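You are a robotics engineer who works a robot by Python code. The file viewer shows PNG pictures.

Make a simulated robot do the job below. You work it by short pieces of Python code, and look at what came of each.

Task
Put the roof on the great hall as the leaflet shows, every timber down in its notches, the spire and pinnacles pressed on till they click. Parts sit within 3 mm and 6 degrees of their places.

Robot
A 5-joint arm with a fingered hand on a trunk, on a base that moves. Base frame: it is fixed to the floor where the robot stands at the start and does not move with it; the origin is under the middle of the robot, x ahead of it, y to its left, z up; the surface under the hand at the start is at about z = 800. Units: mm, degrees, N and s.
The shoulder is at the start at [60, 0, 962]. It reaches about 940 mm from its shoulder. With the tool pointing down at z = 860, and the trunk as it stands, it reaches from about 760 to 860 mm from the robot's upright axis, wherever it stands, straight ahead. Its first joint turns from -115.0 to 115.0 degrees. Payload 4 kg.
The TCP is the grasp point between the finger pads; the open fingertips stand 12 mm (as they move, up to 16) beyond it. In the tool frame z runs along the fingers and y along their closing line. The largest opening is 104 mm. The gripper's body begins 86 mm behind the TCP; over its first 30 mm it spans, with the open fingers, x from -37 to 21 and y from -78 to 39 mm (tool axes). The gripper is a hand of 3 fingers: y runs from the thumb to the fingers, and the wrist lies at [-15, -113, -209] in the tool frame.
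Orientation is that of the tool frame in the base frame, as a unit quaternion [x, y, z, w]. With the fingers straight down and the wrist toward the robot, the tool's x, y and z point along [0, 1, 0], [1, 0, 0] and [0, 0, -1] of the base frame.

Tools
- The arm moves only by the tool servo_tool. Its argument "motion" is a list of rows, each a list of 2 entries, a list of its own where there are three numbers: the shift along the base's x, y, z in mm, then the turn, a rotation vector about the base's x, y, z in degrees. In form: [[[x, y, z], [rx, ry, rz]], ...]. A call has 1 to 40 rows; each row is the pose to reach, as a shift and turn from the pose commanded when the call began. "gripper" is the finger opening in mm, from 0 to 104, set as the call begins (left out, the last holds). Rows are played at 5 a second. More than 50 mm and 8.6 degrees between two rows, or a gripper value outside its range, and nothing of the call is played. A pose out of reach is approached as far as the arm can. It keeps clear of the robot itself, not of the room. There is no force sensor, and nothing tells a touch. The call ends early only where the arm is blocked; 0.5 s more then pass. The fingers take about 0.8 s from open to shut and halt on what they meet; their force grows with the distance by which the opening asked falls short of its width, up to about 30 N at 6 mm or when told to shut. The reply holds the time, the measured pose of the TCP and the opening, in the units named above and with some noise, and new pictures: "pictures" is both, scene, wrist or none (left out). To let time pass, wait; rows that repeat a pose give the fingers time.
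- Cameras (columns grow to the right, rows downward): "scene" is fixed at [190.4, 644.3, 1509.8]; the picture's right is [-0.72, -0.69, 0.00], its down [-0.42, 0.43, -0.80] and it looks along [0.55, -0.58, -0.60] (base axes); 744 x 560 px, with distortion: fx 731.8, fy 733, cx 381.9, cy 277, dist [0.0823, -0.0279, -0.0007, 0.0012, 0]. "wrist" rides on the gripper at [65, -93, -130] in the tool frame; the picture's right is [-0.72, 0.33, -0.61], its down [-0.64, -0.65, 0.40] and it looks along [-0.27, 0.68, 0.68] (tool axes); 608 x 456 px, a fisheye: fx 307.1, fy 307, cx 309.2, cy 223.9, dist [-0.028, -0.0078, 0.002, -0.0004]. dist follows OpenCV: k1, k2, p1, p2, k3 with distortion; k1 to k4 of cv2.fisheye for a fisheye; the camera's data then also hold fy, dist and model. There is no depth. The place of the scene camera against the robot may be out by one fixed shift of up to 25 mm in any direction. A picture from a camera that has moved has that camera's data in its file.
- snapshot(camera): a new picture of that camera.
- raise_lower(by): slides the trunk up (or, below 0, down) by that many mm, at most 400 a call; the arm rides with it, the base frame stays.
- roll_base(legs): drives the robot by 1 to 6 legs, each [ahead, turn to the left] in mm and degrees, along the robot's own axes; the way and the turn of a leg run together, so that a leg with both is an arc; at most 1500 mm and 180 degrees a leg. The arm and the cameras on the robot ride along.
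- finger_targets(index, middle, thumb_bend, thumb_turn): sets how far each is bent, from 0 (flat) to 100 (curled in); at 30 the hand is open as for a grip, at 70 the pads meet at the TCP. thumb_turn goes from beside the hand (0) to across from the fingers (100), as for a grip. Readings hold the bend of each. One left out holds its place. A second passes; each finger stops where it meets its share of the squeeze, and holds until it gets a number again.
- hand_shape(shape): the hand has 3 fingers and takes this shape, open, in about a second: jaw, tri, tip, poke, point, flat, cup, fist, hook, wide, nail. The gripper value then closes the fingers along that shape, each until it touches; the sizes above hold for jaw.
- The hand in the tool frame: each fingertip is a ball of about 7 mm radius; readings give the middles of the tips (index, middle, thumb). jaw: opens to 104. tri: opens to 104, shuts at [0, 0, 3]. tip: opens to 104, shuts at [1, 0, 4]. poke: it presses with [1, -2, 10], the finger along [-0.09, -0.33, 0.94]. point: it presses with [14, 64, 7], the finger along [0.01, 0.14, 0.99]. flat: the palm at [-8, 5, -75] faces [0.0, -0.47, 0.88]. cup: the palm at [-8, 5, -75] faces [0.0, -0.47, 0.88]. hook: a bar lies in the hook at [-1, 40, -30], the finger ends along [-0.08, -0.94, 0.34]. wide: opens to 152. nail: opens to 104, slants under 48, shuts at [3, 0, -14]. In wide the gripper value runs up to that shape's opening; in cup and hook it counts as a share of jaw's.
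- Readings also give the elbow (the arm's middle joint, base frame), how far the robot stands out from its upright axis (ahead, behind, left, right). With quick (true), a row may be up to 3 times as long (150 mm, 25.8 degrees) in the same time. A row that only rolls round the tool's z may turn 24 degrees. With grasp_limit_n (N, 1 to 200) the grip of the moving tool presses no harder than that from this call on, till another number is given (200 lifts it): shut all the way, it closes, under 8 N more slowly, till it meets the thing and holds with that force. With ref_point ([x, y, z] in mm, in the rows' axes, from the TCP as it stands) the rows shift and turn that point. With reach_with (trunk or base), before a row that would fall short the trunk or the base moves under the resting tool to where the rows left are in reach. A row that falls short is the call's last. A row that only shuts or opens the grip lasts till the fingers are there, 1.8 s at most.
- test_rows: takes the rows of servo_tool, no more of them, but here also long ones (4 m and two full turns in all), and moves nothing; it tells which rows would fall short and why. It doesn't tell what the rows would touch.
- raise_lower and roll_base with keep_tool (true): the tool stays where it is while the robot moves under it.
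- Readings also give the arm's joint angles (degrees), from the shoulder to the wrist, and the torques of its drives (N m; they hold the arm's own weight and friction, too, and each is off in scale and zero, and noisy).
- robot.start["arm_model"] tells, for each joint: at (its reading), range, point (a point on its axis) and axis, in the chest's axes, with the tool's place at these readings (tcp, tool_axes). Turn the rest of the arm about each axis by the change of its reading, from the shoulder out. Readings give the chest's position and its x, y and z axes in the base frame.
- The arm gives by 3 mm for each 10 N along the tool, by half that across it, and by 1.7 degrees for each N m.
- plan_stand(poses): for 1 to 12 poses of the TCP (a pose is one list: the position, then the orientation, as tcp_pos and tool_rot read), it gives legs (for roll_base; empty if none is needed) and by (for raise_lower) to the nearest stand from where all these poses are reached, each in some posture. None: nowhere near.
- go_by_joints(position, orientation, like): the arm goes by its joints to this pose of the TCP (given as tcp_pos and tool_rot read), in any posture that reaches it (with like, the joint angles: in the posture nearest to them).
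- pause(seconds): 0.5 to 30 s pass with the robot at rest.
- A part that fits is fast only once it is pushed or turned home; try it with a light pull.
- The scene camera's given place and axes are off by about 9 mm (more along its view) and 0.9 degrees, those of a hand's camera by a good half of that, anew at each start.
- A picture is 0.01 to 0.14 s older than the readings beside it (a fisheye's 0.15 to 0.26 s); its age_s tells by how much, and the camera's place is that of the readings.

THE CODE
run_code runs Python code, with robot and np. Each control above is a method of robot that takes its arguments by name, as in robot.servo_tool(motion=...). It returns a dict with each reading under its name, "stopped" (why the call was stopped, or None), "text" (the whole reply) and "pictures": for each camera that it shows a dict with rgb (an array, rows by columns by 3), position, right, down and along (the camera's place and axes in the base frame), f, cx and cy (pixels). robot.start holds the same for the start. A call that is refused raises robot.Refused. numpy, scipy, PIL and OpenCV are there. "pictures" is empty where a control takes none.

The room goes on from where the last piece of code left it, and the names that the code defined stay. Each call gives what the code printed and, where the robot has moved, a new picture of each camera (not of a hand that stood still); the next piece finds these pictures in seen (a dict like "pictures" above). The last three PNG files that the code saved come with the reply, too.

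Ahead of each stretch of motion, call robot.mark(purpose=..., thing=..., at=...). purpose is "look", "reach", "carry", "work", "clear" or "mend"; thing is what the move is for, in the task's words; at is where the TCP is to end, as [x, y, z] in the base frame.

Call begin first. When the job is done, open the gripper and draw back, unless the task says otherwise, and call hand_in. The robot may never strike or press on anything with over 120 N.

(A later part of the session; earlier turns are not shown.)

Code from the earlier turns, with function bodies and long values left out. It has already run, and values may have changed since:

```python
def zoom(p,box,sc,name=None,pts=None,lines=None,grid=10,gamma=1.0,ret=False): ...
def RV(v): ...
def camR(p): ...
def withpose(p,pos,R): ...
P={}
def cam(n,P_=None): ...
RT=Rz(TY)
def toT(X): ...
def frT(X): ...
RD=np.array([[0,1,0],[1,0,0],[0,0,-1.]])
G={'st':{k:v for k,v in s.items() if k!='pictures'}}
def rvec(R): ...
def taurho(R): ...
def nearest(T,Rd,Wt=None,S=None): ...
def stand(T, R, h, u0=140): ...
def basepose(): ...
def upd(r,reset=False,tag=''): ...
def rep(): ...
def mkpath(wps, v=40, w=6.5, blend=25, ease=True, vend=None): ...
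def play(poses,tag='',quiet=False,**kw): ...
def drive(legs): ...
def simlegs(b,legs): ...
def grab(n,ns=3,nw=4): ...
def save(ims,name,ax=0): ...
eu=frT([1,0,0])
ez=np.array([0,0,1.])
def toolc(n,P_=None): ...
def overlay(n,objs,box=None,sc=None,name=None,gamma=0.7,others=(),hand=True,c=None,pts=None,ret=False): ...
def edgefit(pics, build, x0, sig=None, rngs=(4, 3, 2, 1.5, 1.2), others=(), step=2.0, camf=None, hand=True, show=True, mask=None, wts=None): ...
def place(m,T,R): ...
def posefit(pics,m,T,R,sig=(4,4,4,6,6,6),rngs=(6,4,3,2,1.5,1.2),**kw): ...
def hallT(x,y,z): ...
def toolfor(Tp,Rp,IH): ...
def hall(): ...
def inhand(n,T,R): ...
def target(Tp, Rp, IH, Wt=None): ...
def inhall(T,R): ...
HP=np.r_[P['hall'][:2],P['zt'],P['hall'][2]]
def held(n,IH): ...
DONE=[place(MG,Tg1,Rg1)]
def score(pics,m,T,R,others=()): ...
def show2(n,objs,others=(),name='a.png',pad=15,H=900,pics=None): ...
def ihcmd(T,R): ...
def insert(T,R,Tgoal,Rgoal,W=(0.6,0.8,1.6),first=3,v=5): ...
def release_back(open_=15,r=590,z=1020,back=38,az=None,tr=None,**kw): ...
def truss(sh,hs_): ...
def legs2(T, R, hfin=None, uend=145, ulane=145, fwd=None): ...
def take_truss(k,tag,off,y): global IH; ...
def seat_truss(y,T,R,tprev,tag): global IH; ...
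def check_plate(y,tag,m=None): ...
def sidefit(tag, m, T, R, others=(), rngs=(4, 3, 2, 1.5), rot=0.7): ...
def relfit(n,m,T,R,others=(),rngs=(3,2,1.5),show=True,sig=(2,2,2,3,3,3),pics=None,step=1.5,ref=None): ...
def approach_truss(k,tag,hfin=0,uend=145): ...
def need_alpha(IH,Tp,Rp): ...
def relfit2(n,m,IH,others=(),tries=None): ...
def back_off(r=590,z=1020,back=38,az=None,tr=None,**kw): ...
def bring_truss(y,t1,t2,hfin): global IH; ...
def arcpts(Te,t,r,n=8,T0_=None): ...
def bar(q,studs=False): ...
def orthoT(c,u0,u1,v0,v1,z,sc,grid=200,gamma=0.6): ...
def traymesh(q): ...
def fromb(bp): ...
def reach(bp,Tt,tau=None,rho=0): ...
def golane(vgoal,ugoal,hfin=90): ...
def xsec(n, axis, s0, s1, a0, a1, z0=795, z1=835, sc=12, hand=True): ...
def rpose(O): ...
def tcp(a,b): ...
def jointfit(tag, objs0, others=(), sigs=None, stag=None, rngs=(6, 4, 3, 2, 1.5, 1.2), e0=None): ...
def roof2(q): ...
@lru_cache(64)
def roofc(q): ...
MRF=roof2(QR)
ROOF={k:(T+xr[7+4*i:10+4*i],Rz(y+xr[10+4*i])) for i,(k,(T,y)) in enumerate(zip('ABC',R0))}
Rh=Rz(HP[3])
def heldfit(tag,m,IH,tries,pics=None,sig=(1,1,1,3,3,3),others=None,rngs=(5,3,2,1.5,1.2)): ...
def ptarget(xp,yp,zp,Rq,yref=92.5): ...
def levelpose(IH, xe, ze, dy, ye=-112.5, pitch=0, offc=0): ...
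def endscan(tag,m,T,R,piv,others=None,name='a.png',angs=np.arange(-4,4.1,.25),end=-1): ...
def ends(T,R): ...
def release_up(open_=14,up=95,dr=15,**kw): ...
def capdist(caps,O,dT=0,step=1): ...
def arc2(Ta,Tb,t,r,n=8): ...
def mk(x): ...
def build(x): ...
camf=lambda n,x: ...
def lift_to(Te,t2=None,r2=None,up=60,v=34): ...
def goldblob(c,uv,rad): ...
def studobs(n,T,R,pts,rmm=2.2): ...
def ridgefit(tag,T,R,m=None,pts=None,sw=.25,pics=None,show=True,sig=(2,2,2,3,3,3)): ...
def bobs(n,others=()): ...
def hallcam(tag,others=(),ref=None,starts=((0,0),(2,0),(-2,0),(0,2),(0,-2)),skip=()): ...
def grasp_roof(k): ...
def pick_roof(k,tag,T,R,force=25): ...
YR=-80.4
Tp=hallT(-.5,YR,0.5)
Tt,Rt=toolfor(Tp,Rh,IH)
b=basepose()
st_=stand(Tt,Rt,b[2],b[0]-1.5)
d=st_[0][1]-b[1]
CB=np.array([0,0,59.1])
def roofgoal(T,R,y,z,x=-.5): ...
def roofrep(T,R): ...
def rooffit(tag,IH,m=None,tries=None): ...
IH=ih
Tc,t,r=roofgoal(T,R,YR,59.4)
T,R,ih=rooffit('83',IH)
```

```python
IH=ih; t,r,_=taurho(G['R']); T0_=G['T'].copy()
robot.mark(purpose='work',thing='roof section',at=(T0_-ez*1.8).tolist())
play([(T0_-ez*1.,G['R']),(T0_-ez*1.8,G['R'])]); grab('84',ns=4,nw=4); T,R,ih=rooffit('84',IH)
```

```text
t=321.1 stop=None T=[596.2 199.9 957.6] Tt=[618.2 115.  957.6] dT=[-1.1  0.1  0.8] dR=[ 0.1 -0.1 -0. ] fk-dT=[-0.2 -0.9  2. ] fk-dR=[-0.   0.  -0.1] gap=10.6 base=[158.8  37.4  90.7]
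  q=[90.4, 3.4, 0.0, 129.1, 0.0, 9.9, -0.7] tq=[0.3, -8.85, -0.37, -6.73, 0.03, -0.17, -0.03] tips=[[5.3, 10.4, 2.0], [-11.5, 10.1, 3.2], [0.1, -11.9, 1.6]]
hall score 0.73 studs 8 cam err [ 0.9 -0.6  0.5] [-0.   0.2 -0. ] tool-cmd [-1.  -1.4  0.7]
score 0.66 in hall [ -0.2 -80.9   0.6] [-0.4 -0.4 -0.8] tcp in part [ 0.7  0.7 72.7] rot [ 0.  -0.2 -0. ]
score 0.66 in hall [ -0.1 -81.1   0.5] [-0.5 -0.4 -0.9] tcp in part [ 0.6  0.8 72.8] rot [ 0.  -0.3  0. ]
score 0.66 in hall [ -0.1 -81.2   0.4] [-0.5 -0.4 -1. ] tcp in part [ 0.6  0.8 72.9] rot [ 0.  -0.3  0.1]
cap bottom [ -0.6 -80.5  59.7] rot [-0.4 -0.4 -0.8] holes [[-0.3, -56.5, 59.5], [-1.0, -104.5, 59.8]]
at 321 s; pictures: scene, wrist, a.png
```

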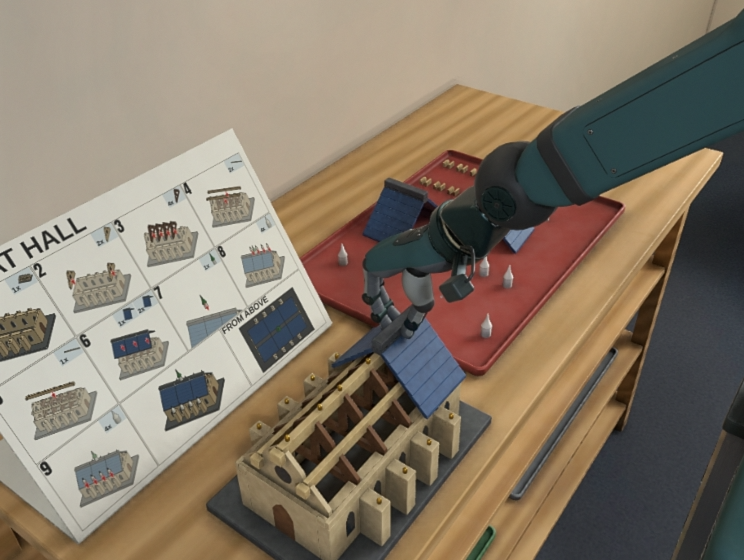

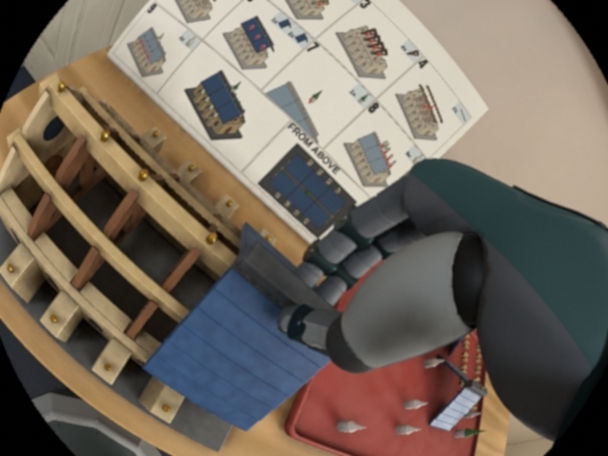

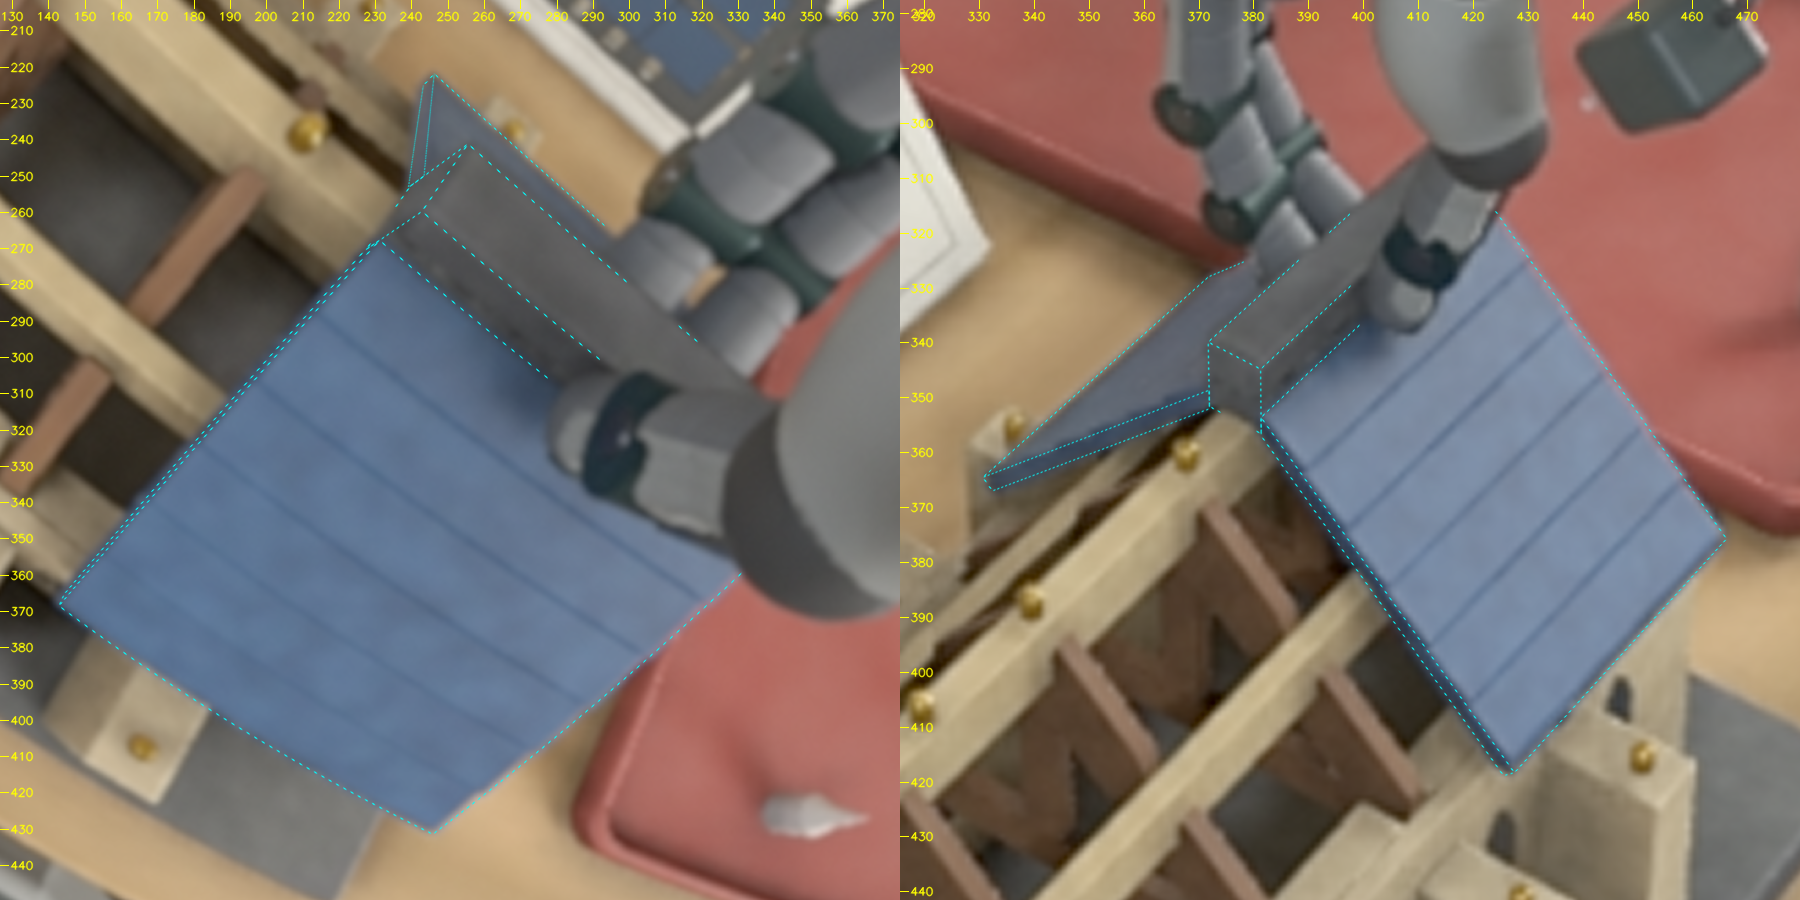

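```python
RA_=(T,R)
release_up(24,48,dr=80)
Tg,Rg=grasp_roof('C'); b=basepose(); st_=stand(Tg,Rg,b[2],b[0]+5); d=st_[0][1]-b[1]; print(st_,d)
robot.mark(purpose='reach',thing='roof section with the stud',at=Tg.tolist())
drive([[d,0]]); grab('85',ns=4,nw=0)
T,R=posefit(['S85'],MRF,*RA_,sig=(.7,.7,1.5,1,1,1),rngs=(3,2,1.5),others=[hall()]+DONE,step=1.5); roofrep(T,R); SEAT={'A':(T,R)}; DONE.append(place(MRF,T,R))
Th=Tg+[0,0,34]; t,r,e=nearest(Th,Rg); print(t,r,e)
play(mkpath([(Th+[0,0,35],t,r),(Th,t,r)],v=34,blend=25)); grab('86',ns=3,nw=4)
ps=jointfit('86',[(MRF,*ROOF['C']),(MRF,*ROOF['B'])],others=[],sigs=[(2,2,.7,.1,.1,1),(.5,.5,.5,.1,.1,.3)],stag='69')
overlay('W86',[place(MRF,*p) for p in ps],box=(60,60,500,456),sc=3.5,name='a.png')
```

```text
t=323.8 stop=None T=[ 675.8  213.5 1004.4] Tt=[ 698.9  117.4 1004.4] dT=[-0.3 -0.4 -0.4] dR=[-0.2 -0.1  0.2] fk-dT=[-1.6 -0.9  1.6] fk-dR=[ 0.1 -0.  -0.1] gap=26.2 base=[159.1  37.4  90.7]
  q=[90.2, 11.3, 0.0, 110.2, 0.0, 21.4, -0.3] tq=[0.75, -14.31, -0.36, -10.35, 0.05, -0.83, -0.02] tips=[[6.3, 19.3, 3.4], [-11.1, 18.8, 3.5], [-0.2, -20.0, 2.4]]
(array([ 164.1, -440.1,   90.7]), np.float64(461.71241388672263), np.float64(5.173399094099335)) -477.5765749247994
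t=326.6 stop=None T=[ 746.4 -254.7 1003. ] Tt=[ 703.7 -356.1 1003. ] dT=[0. 0. 0.] dR=[-0.1  0.  -0.1] fk-dT=[-0.4  1.   1.5] fk-dR=[ 0.1 -0.   0.1] gap=26.2 base=[ 166.1 -438.5   91. ]
  q=[90.1, 11.3, 0.0, 110.3, 0.0, 21.3, -0.3] tq=[1.34, -14.75, -0.35, -10.16, 0.02, -0.75, -0.05] tips=[[6.3, 19.3, 3.4], [-11.1, 18.8, 3.5], [-0.2, -20.0, 2.4]]
fit [-0.17, -0.13, 0.23, 0.08, -0.13, -0.12] +- [0.37, 0.45, 0.49, 0.17, 0.1, 0.14] n {'S85': 652} mad 0.25
cap bottom [ -0.9 -80.6  59.9] rot [-0.3 -0.6 -1. ] holes [[-0.5, -56.6, 59.8], [-1.3, -104.6, 60.0]]
36.997001689316996 -0.11674382094769746 [-0.1 -0.  -0. ]
t=328.0 stop=None T=[ 772.4 -207.4  913.9] Tt=[ 736.  -312.9  913.9] dT=[ 1.1  0.5 -0.2] dR=[ 0.1  0.  -0.1] fk-dT=[-1.1  0.1  1.2] fk-dR=[0.1 0.  0. ] gap=26.2 base=[ 166.1 -438.7   91. ]
  q=[85.9, 24.2, 0.0, 108.3, 0.0, 10.5, 0.1] tq=[0.59, -18.22, -0.29, -9.2, 0.04, -0.84, 0.03] tips=[[6.3, 19.3, 3.4], [-11.1, 18.8, 3.5], [-0.2, -20.0, 2.4]]
cam err [-0.3  1.5  4.5] [-0.2  0.3  0.1] tool-cmd [-0.   1.6  4.1]
  part [ 733.3 -312.6  805.6] [ 0.  -0.3  5.4] moved [-0.3  0.7  0.5] score 0.7 0.79
  part [ 854.  -246.   805.8] [ 0.  -0.1 89.5] moved [ 0.3 -0.2 -0.4] score 0.73 0.87
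at 328 s; pictures: scene, wrist, a.png
```

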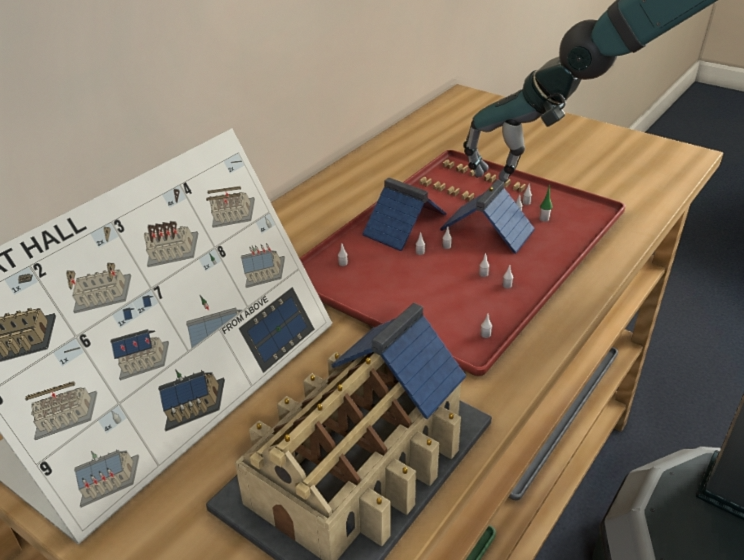

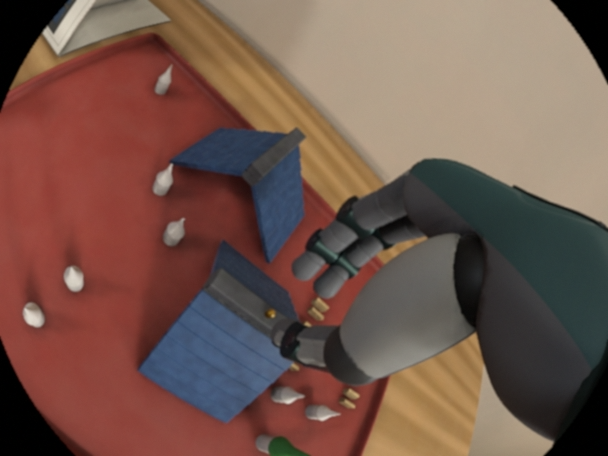

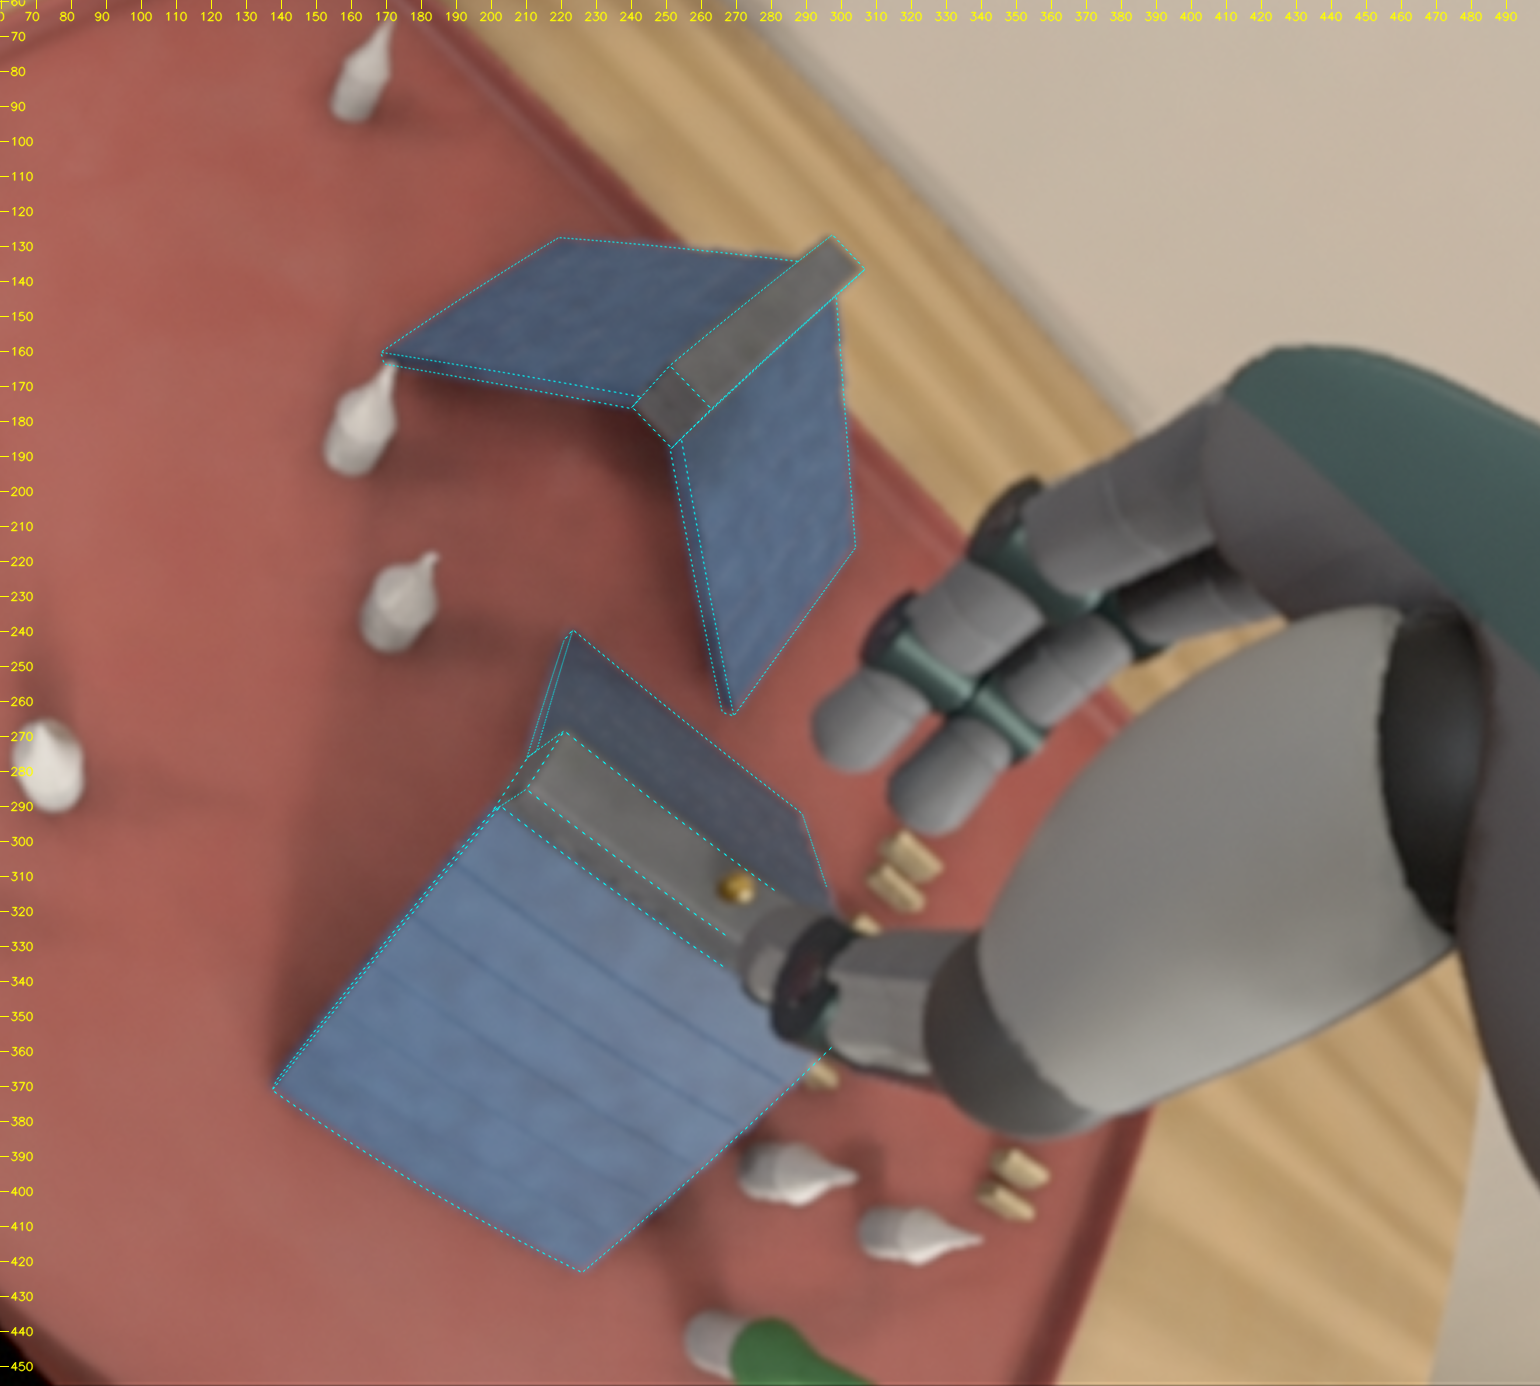

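```python
ROOF['C']=ps[0]; T,R=pick_roof('C','86',ps[0][0]+ez*.7,ps[0][1]); grab('87',ns=3,nw=4)
ps=jointfit('87',[(MRF,*ROOF['C']),(MRF,*ROOF['B'])],others=[],sigs=[(2,2,.7,.3,1,2),(.5,.5,.5,.1,.1,.3)])
T,R=ps[0]; IH=inhand('W87',T,R); print('tcp in part',-IH[1].T@IH[0],rvec(IH[1]@RD))
def carry_roof(YR,side,z=1005):
    Tp=hallT(-.5,YR,0.5); Tt,Rt=toolfor(Tp,Rh,IH); b=basepose(); u1=b[0]+np.cos(np.radians(b[2]))*(toT(Tt)[1]-75-b[1]); st_=stand(Tt,Rt,b[2],u1); d=st_[0][1]-b[1]; e=simlegs(b,[[d,0]])
    Te=Tt-frT(np.r_[e[:2]-b[:2],0]); Te[2]=z; tg,rg,_=taurho(Rt)
    t,r,_=taurho(G['R']); T0_=G['T'].copy(); p1=[(T0_+[0,0,4]+side*.06,G['R']),(T0_+[0,0,12]+side*.25,G['R'])]; G['T']=p1[-1][0]
    p2=mkpath([(T0_+[0,0,70]+side,t,r),(Te,tg+.5,rg)],v=28,blend=30); G['T']=T0_
    robot.mark(purpose='carry',thing=G['thing'],at=Tt.tolist()); play(p1+p2); return Tp,Tt,Rt
tp=-IH[1].T@IH[0]
if abs(tp[2]-74)<4 and G['st']['finger_gap']>7:
    G['thing']='roof section with the stud'; YR=-.4; Tp,Tt,Rt=carry_roof(YR,-eu*8); grab('88',ns=3,nw=4)
    T,R,ih=heldfit('88',MRF,IH,[(x_,0,z) for z in(-3,0,3) for x_ in(-3,0,3)],others=[hall()],sig=(1.5,1.5,1.5,3,3,3)); show2('88',[place(MRF,T,R)])
```

```text
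left [-0.2 -0.1 -0.1]
t=330.9 stop=None T=[ 770.4 -208.5  878.9] Tt=[ 733.9 -313.7  878.9] dT=[-0.4 -0.4  1.7] dR=[-0.1  0.2 -0. ] fk-dT=[ 0.5  0.9 -0.2] fk-dR=[ 0.2 -0.2  0. ] gap=10.8 base=[ 166.2 -438.7   91. ]
  q=[85.9, 28.0, 0.0, 109.5, 0.0, 5.5, -0.3] tq=[0.22, -18.68, -0.29, -9.1, 0.03, -0.78, 0.05] tips=[[2.0, 10.7, 2.7], [-11.5, 10.1, 2.6], [-0.4, -12.0, 2.3]]
cam err [0.1 1.  1.7] [0.  0.3 0. ] tool-cmd [-0.2  1.   1.3]
  part [ 733.5 -312.5  805.7] [-0.3 -0.3  6.3] moved [0.2 0.1 0.1] score 0.62 0.49
  part [ 853.8 -245.7  806. ] [-0.1 -0.1 89.4] moved [ 0.1  0.1 -0.2] score 0.67 0.86
tcp in part [ 1.1 -0.4 72.9] [-0.6 -0.3 -0.9]
t=333.4 stop=None T=[ 674.6 -277.8 1004.8] Tt=[ 629.4 -369.  1004.8] dT=[ 0.8 -0.8 -0.2] dR=[ 0.  -0.1 -0.1] fk-dT=[-1.4  1.6  0.6] fk-dR=[0.1 0.  0. ] gap=9.1 base=[ 166.1 -438.7   91. ]
  q=[91.5, -0.5, 0.0, 124.5, 0.0, 19.0, 0.7] tq=[1.0, -10.67, -0.3, -11.02, 0.02, -0.91, -0.02] tips=[[1.9, 10.6, 4.0], [-10.8, 8.9, 2.8], [1.3, -12.8, 1.9]]
score 0.68 in hall [   8.4 -565.8   48.4] [-3.4  2.9 -4.1] tcp in part [ 0.9  0.3 74. ] rot [ 3.4 -3.5  4. ]
score 0.68 in hall [   8.4 -565.8   48.3] [-3.4  2.9 -4.1] tcp in part [ 0.9  0.3 74. ] rot [ 3.4 -3.5  4. ]
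score 0.68 in hall [   8.4 -565.8   48.3] [-3.4  2.9 -4.1] tcp in part [ 0.9  0.3 74. ] rot [ 3.4 -3.5  4. ]
at 333 s; pictures: scene, wrist, a.png
```

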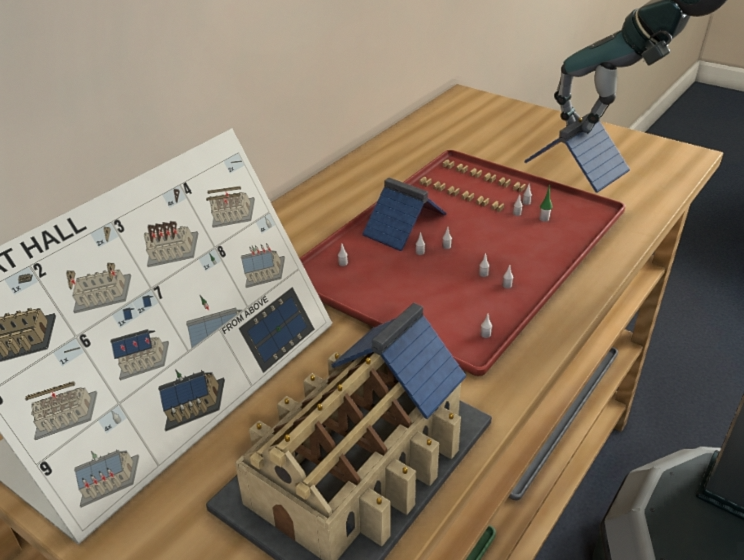

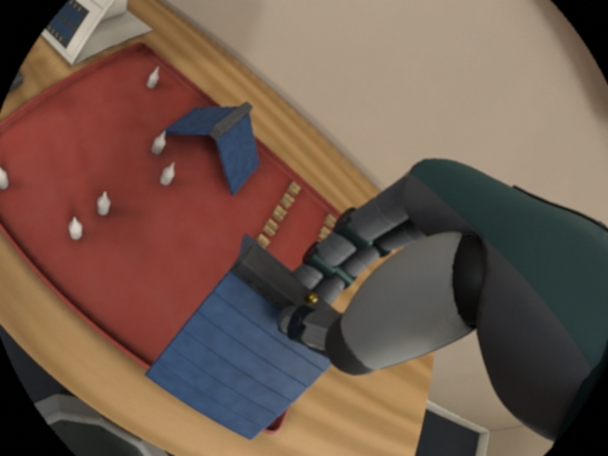

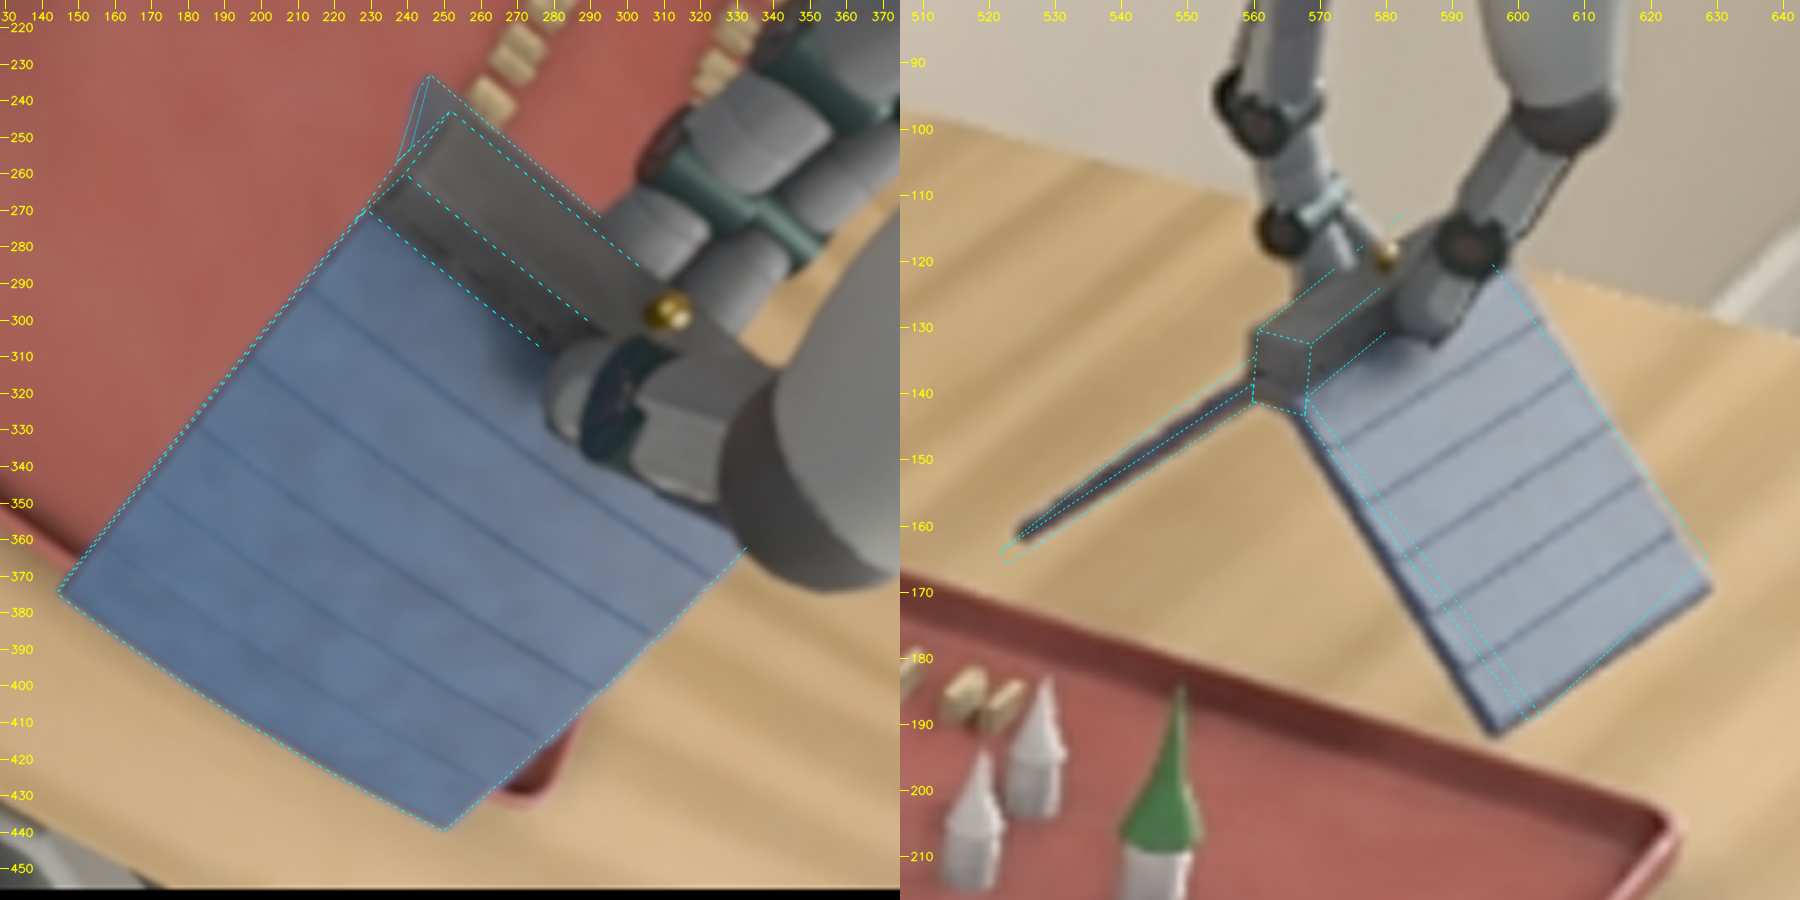

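```python
def roofboth(tag,IH,tries,others=()):
    w='W'+tag; out=[]
    for dv in tries:
        P['e_t'+w][:]=0; P['e_r'+w][:]=0; base=cam(w); Rb=camR(base); Tt,Rt=toolc(w)
        def pose(x): D=RV(np.array(dv)+x[3:6]); return Tt+x[6:9]+Rt@(D@IH[0]+x[:3]),Rt@D@IH[1]
        cf=lambda n,x:withpose(base,base['position']+x[6:9],Rb) if n==w else cam(n)
        x=edgefit([w,'S'+tag],lambda x:[place(MRF,*pose(x))],np.zeros(9),sig=(1.5,1.5,1.5,3,3,3,2,2,2),rngs=(6,4,3,2,1.5,1.2),others=others,camf=cf,step=1.5,show=False)
        P['e_t'+w]=x[6:9].copy(); T,R=pose(x); out.append((score([w,'S'+tag],MRF,T,R,others),T,R,x[6:9]))
    out.sort(key=lambda o:-o[0])
    for sc,T,R,e in out[:3][::-1]: P['e_t'+w]=e.copy(); ih=inhand(w,T,R); print('score',round(sc,2),e,'in hall',*inhall(T,R),'tcp in part',-ih[1].T@ih[0],'rot',rvec(ih[1]@RD))
    return T,R,ih
T,R,ih=roofboth('88',IH,[(0,0,0),(3,0,0),(3,0,-3),(0,3,-3),(3,3,-3),(3,-3,3)],others=[hall()]); show2('88',[place(MRF,T,R)])
```

```text
score 0.57 [ 1.9  2.5 -1.4] in hall [  10.6 -563.5   47.3] [-3.3  2.7 -4. ] tcp in part [ 1.1  0.3 73.7] rot [ 2.7 -3.8  3. ]
score 0.57 [ 0.9  1.5 -0.2] in hall [   9.4 -564.6   48.1] [-3.5  2.9 -4.2] tcp in part [ 0.9  0.3 74. ] rot [ 2.9 -4.   3.1]
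score 0.57 [ 1.9  2.1 -0.9] in hall [  10.5 -564.1   47.4] [-3.5  2.8 -4.2] tcp in part [ 0.9  0.3 74. ] rot [ 2.8 -3.9  3.1]
at 333 s; pictures: a.png
```

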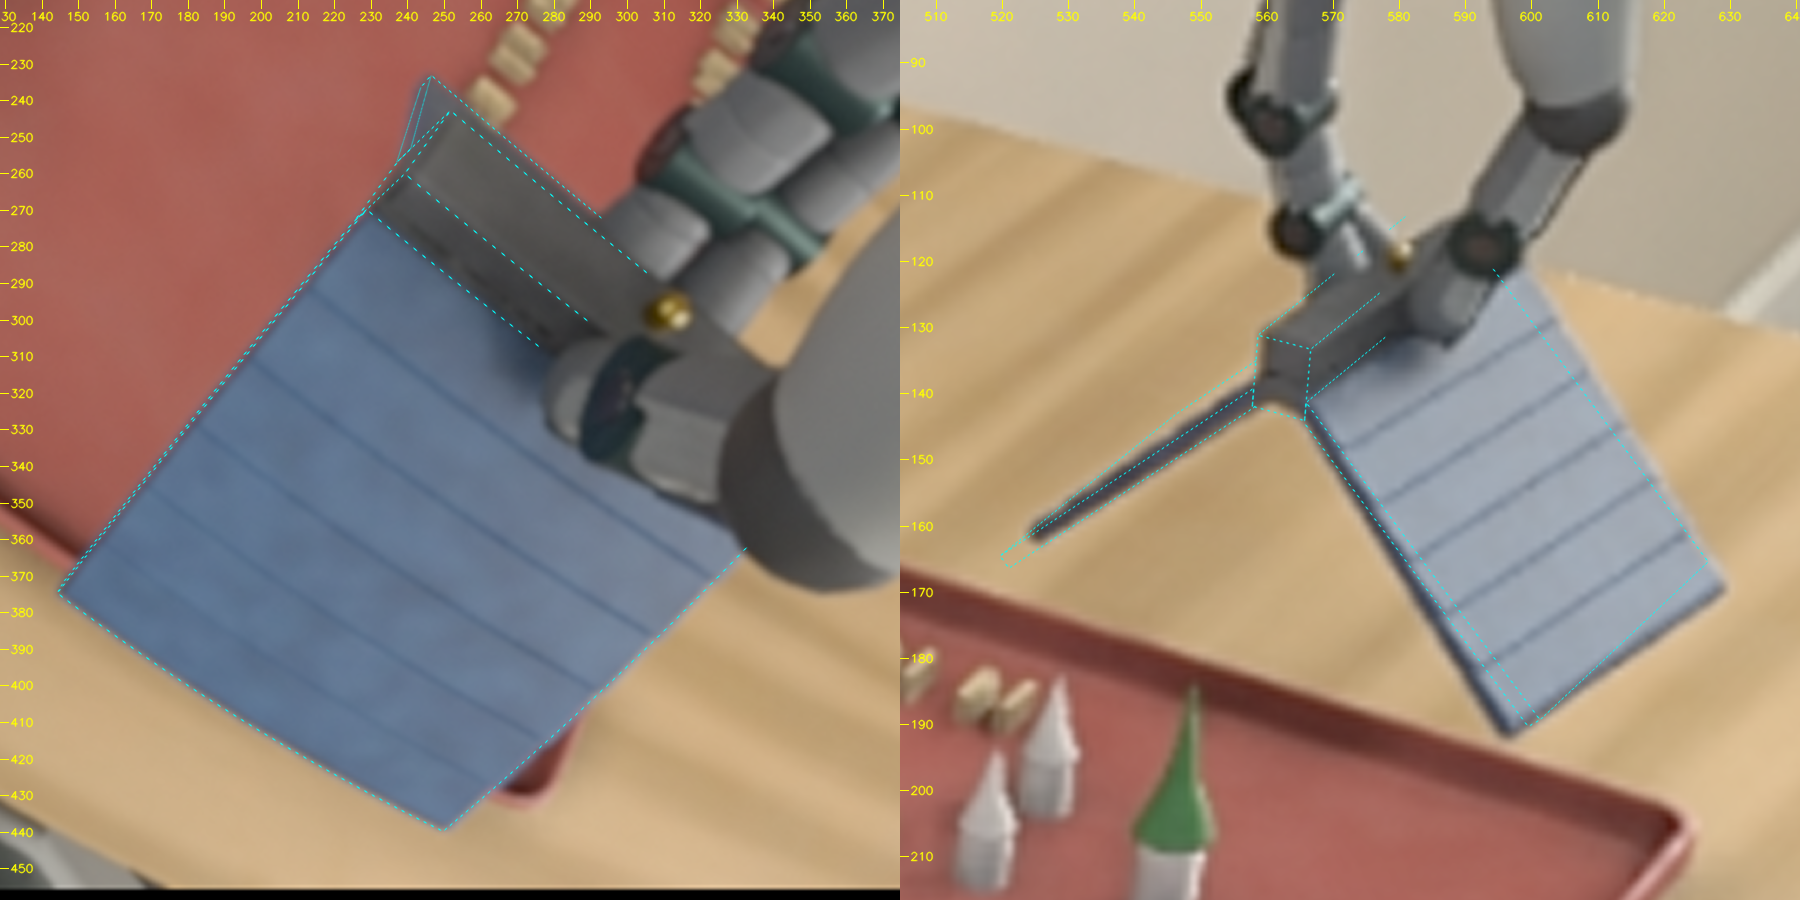

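```python
A_=[robot.snapshot(camera=cn) for cn in('wrist','scene','wrist','scene')]
print([a.get('t') for a in A_],[a['text'][:200] for a in A_[:2]])
grab('89',ns=3,nw=4)
T,R,ih=roofboth('89',IH,[(0,0,0),(3,0,0),(3,0,-3),(0,3,-3),(3,3,-3),(3,-3,3)],others=[hall()]); show2('89',[place(MRF,T,R)])
save([zoom(cam(n),(130,220,370,450),3.5,ret=True,gamma=.7) for n in('W87','W88','W89')],'b.png',1)
```

```text
[None, None, None, None] ['taken', 'taken']
score 0.57 [0.3 1.  0.1] in hall [   8.8 -565.    48.4] [-3.4  2.9 -4.2] tcp in part [ 0.9  0.3 74. ] rot [ 2.9 -3.9  3.1]
score 0.57 [ 0.8  1.5 -0.3] in hall [   9.4 -564.6   48. ] [-3.5  2.9 -4.2] tcp in part [ 0.9  0.3 74.1] rot [ 2.9 -3.9  3.1]
score 0.57 [ 1.8  2.2 -1. ] in hall [  10.5 -564.    47.3] [-3.4  2.9 -4.2] tcp in part [ 0.9  0.3 74.1] rot [ 2.8 -3.9  3.1]
at 333 s; pictures: a.png
```

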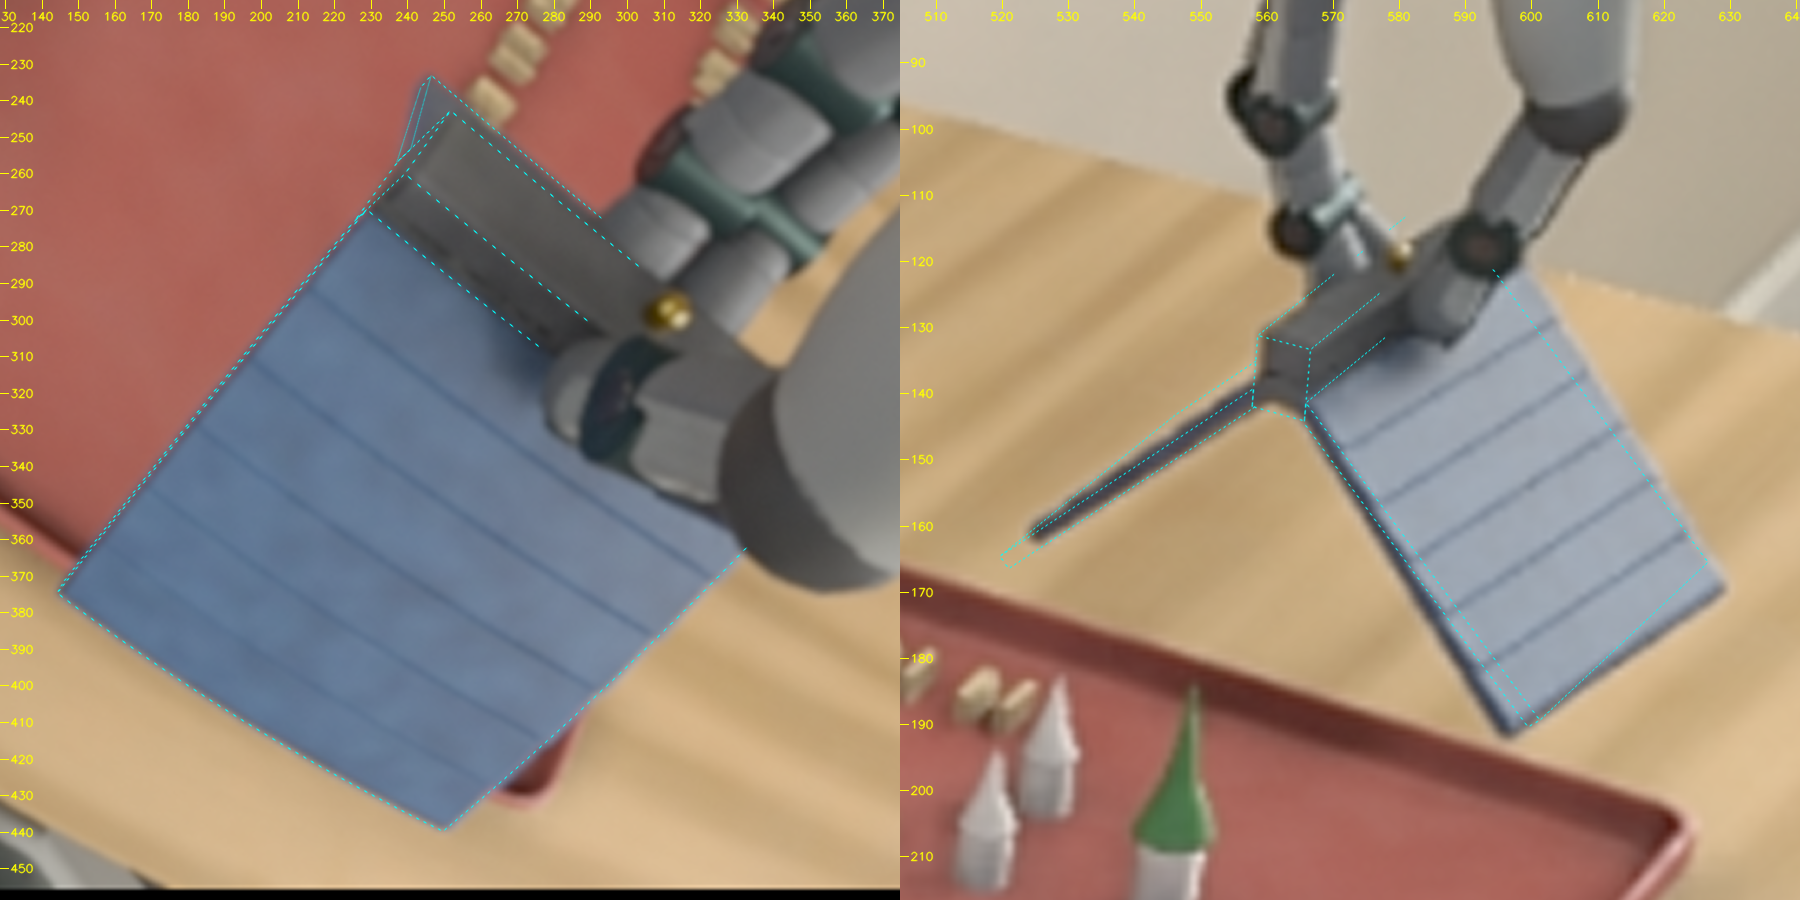

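```python
print([a['pictures'][k].get('age_s') for a in A_ for k in a['pictures']])
P['e_tW89'][:]=0; Tt,Rt=toolc('W89'); out=[]
for dv in [(0,0,0),(3,0,0),(3,0,-3),(0,3,-3),(3,3,-3),(3,3,0),(6,3,-3)]:
    D=RV(dv); T,R=posefit(['S89'],MRF,Tt+Rt@D@IH[0],Rt@D@IH[1],sig=(1.5,1.5,1.5,4,4,4),show=False,step=1.5); out.append((score(['S89'],MRF,T,R),T,R))
out.sort(key=lambda o:-o[0])
for sc,T,R in out[:3][::-1]: ih=inhand('W89',T,R); print(round(sc,2),'tcp in part',-ih[1].T@ih[0],'rot',rvec(ih[1]@RD))
show2('89',[place(MRF,T,R)])
```

```text
[0.183, 0.033, 0.183, 0.033]
0.8 tcp in part [ 6.  -3.4 72.5] rot [ 1.3 -4.3  9.8]
0.8 tcp in part [ 5.9 -3.6 72.4] rot [ 1.3 -4.5  9.7]
0.8 tcp in part [ 7.3 -5.7 71.1] rot [ 1.3 -4.3  9.6]
at 333 s; pictures: a.png
```

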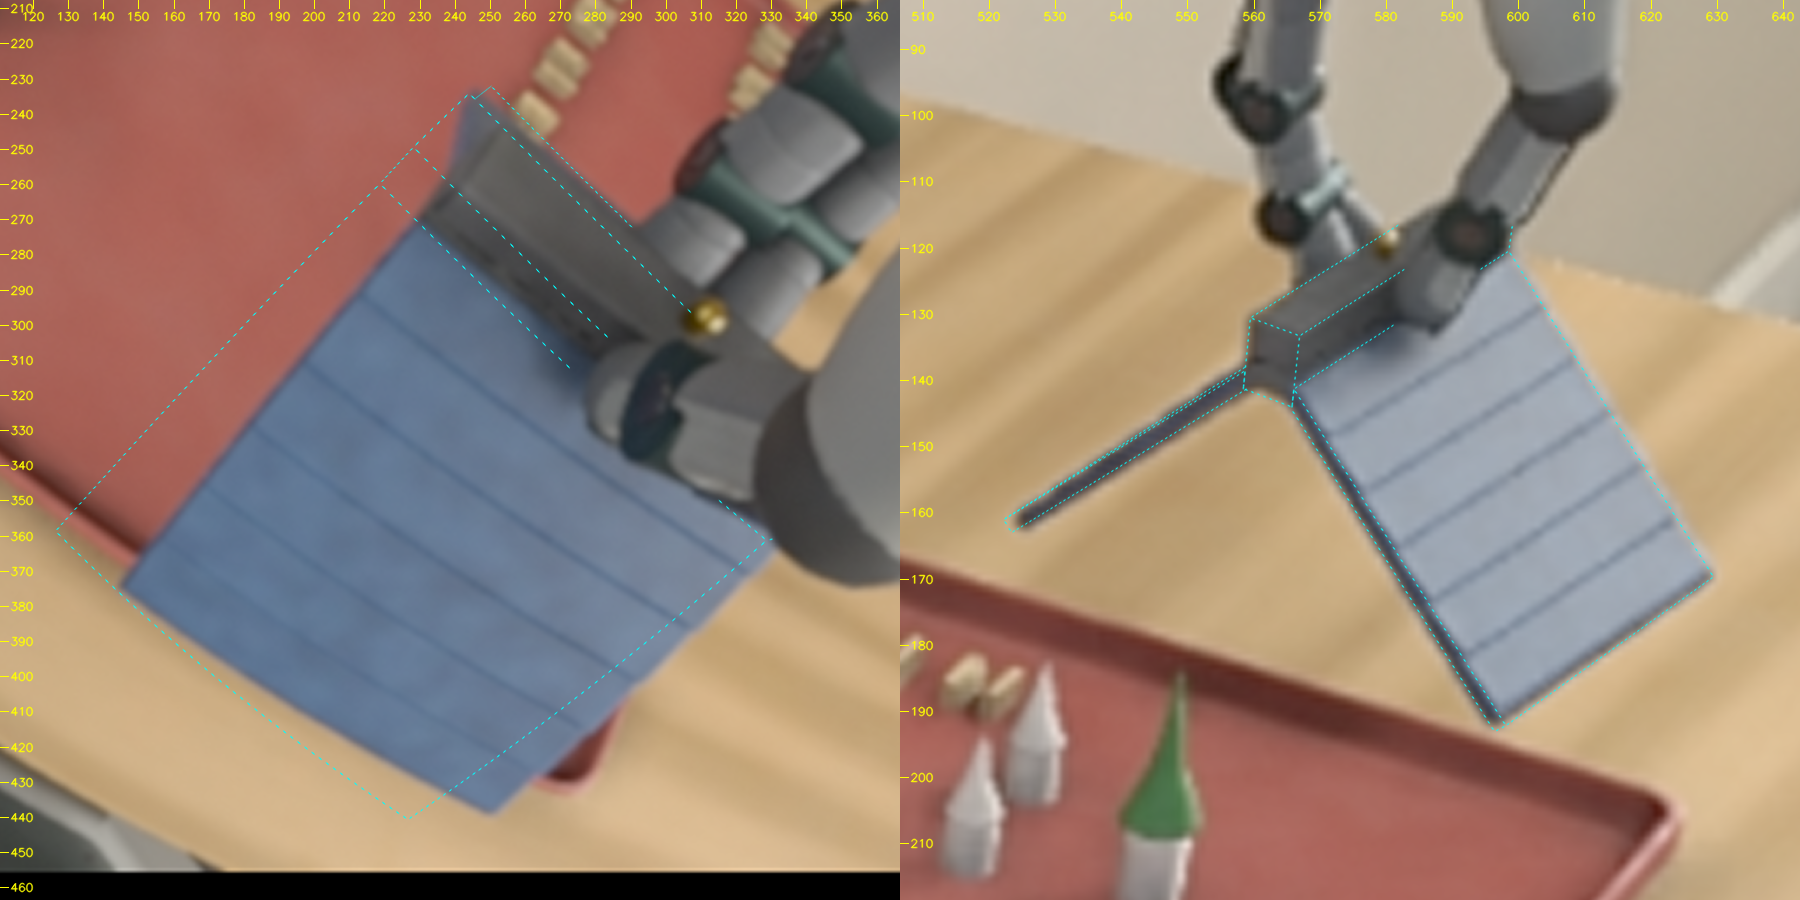

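```python
def two(tag):
    P['e_tW'+tag][:]=0; Tt,Rt=toolc('W'+tag)
    for n in('W'+tag,'S'+tag):
        out=[]
        for dv in [(2,-2,z) for z in(-8,-4,0,4,8,12)]+[(2,2,0),(-2,0,0)]:
            D=RV(dv); pv=IH[0]*0; 
            def pose(x): D=RV(np.array(dv)+x[3:]); return Tt+Rt@(D@IH[0]+x[:3]),Rt@D@IH[1]
            x=edgefit([n],lambda x:[place(MRF,*pose(x))],np.zeros(6),sig=(1,1,1,4,4,4),rngs=(6,4,3,2,1.5,1.2),step=2,show=False,others=[hall()]+DONE); T,R=pose(x); out.append((score([n],MRF,T,R,[hall()]+DONE),T,R))
        sc,T,R=max(out,key=lambda o:o[0]); ih=inhand('W'+tag,T,R); print(n,round(sc,2),'tcp in part',-ih[1].T@ih[0],'rot',rvec(ih[1]@RD))
    return T,R,ih
r=robot.pause(seconds=0.5); upd(r); rep(); grab('90',ns=2,nw=2); T,R,ih=two('90'); show2('90',[place(MRF,T,R)])
```

```text
t=333.9 stop=None T=[ 675.  -278.  1004.6] Tt=[ 629.7 -369.2 1004.6] dT=[ 1.2 -1.  -0.4] dR=[ 0.  -0.1 -0.1] fk-dT=[-1.3  1.   1.3] fk-dR=[0. 0. 0.] gap=9.3 base=[ 166.2 -438.7   91. ]
  q=[91.6, -0.5, 0.0, 124.4, 0.0, 19.1, 0.6] tq=[0.44, -10.74, -0.34, -10.89, 0.0, -0.86, 0.01] tips=[[1.9, 10.6, 4.0], [-11.1, 8.0, 2.2], [3.9, -12.2, 2.1]]
W90 0.73 tcp in part [ 3.  -0.8 71.3] rot [ 1.1  0.6 16.6]
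S90 0.85 tcp in part [ 3.6 -0.3 75.2] rot [ 2.1 -1.6 17.9]
at 334 s; pictures: scene, wrist, a.png
```

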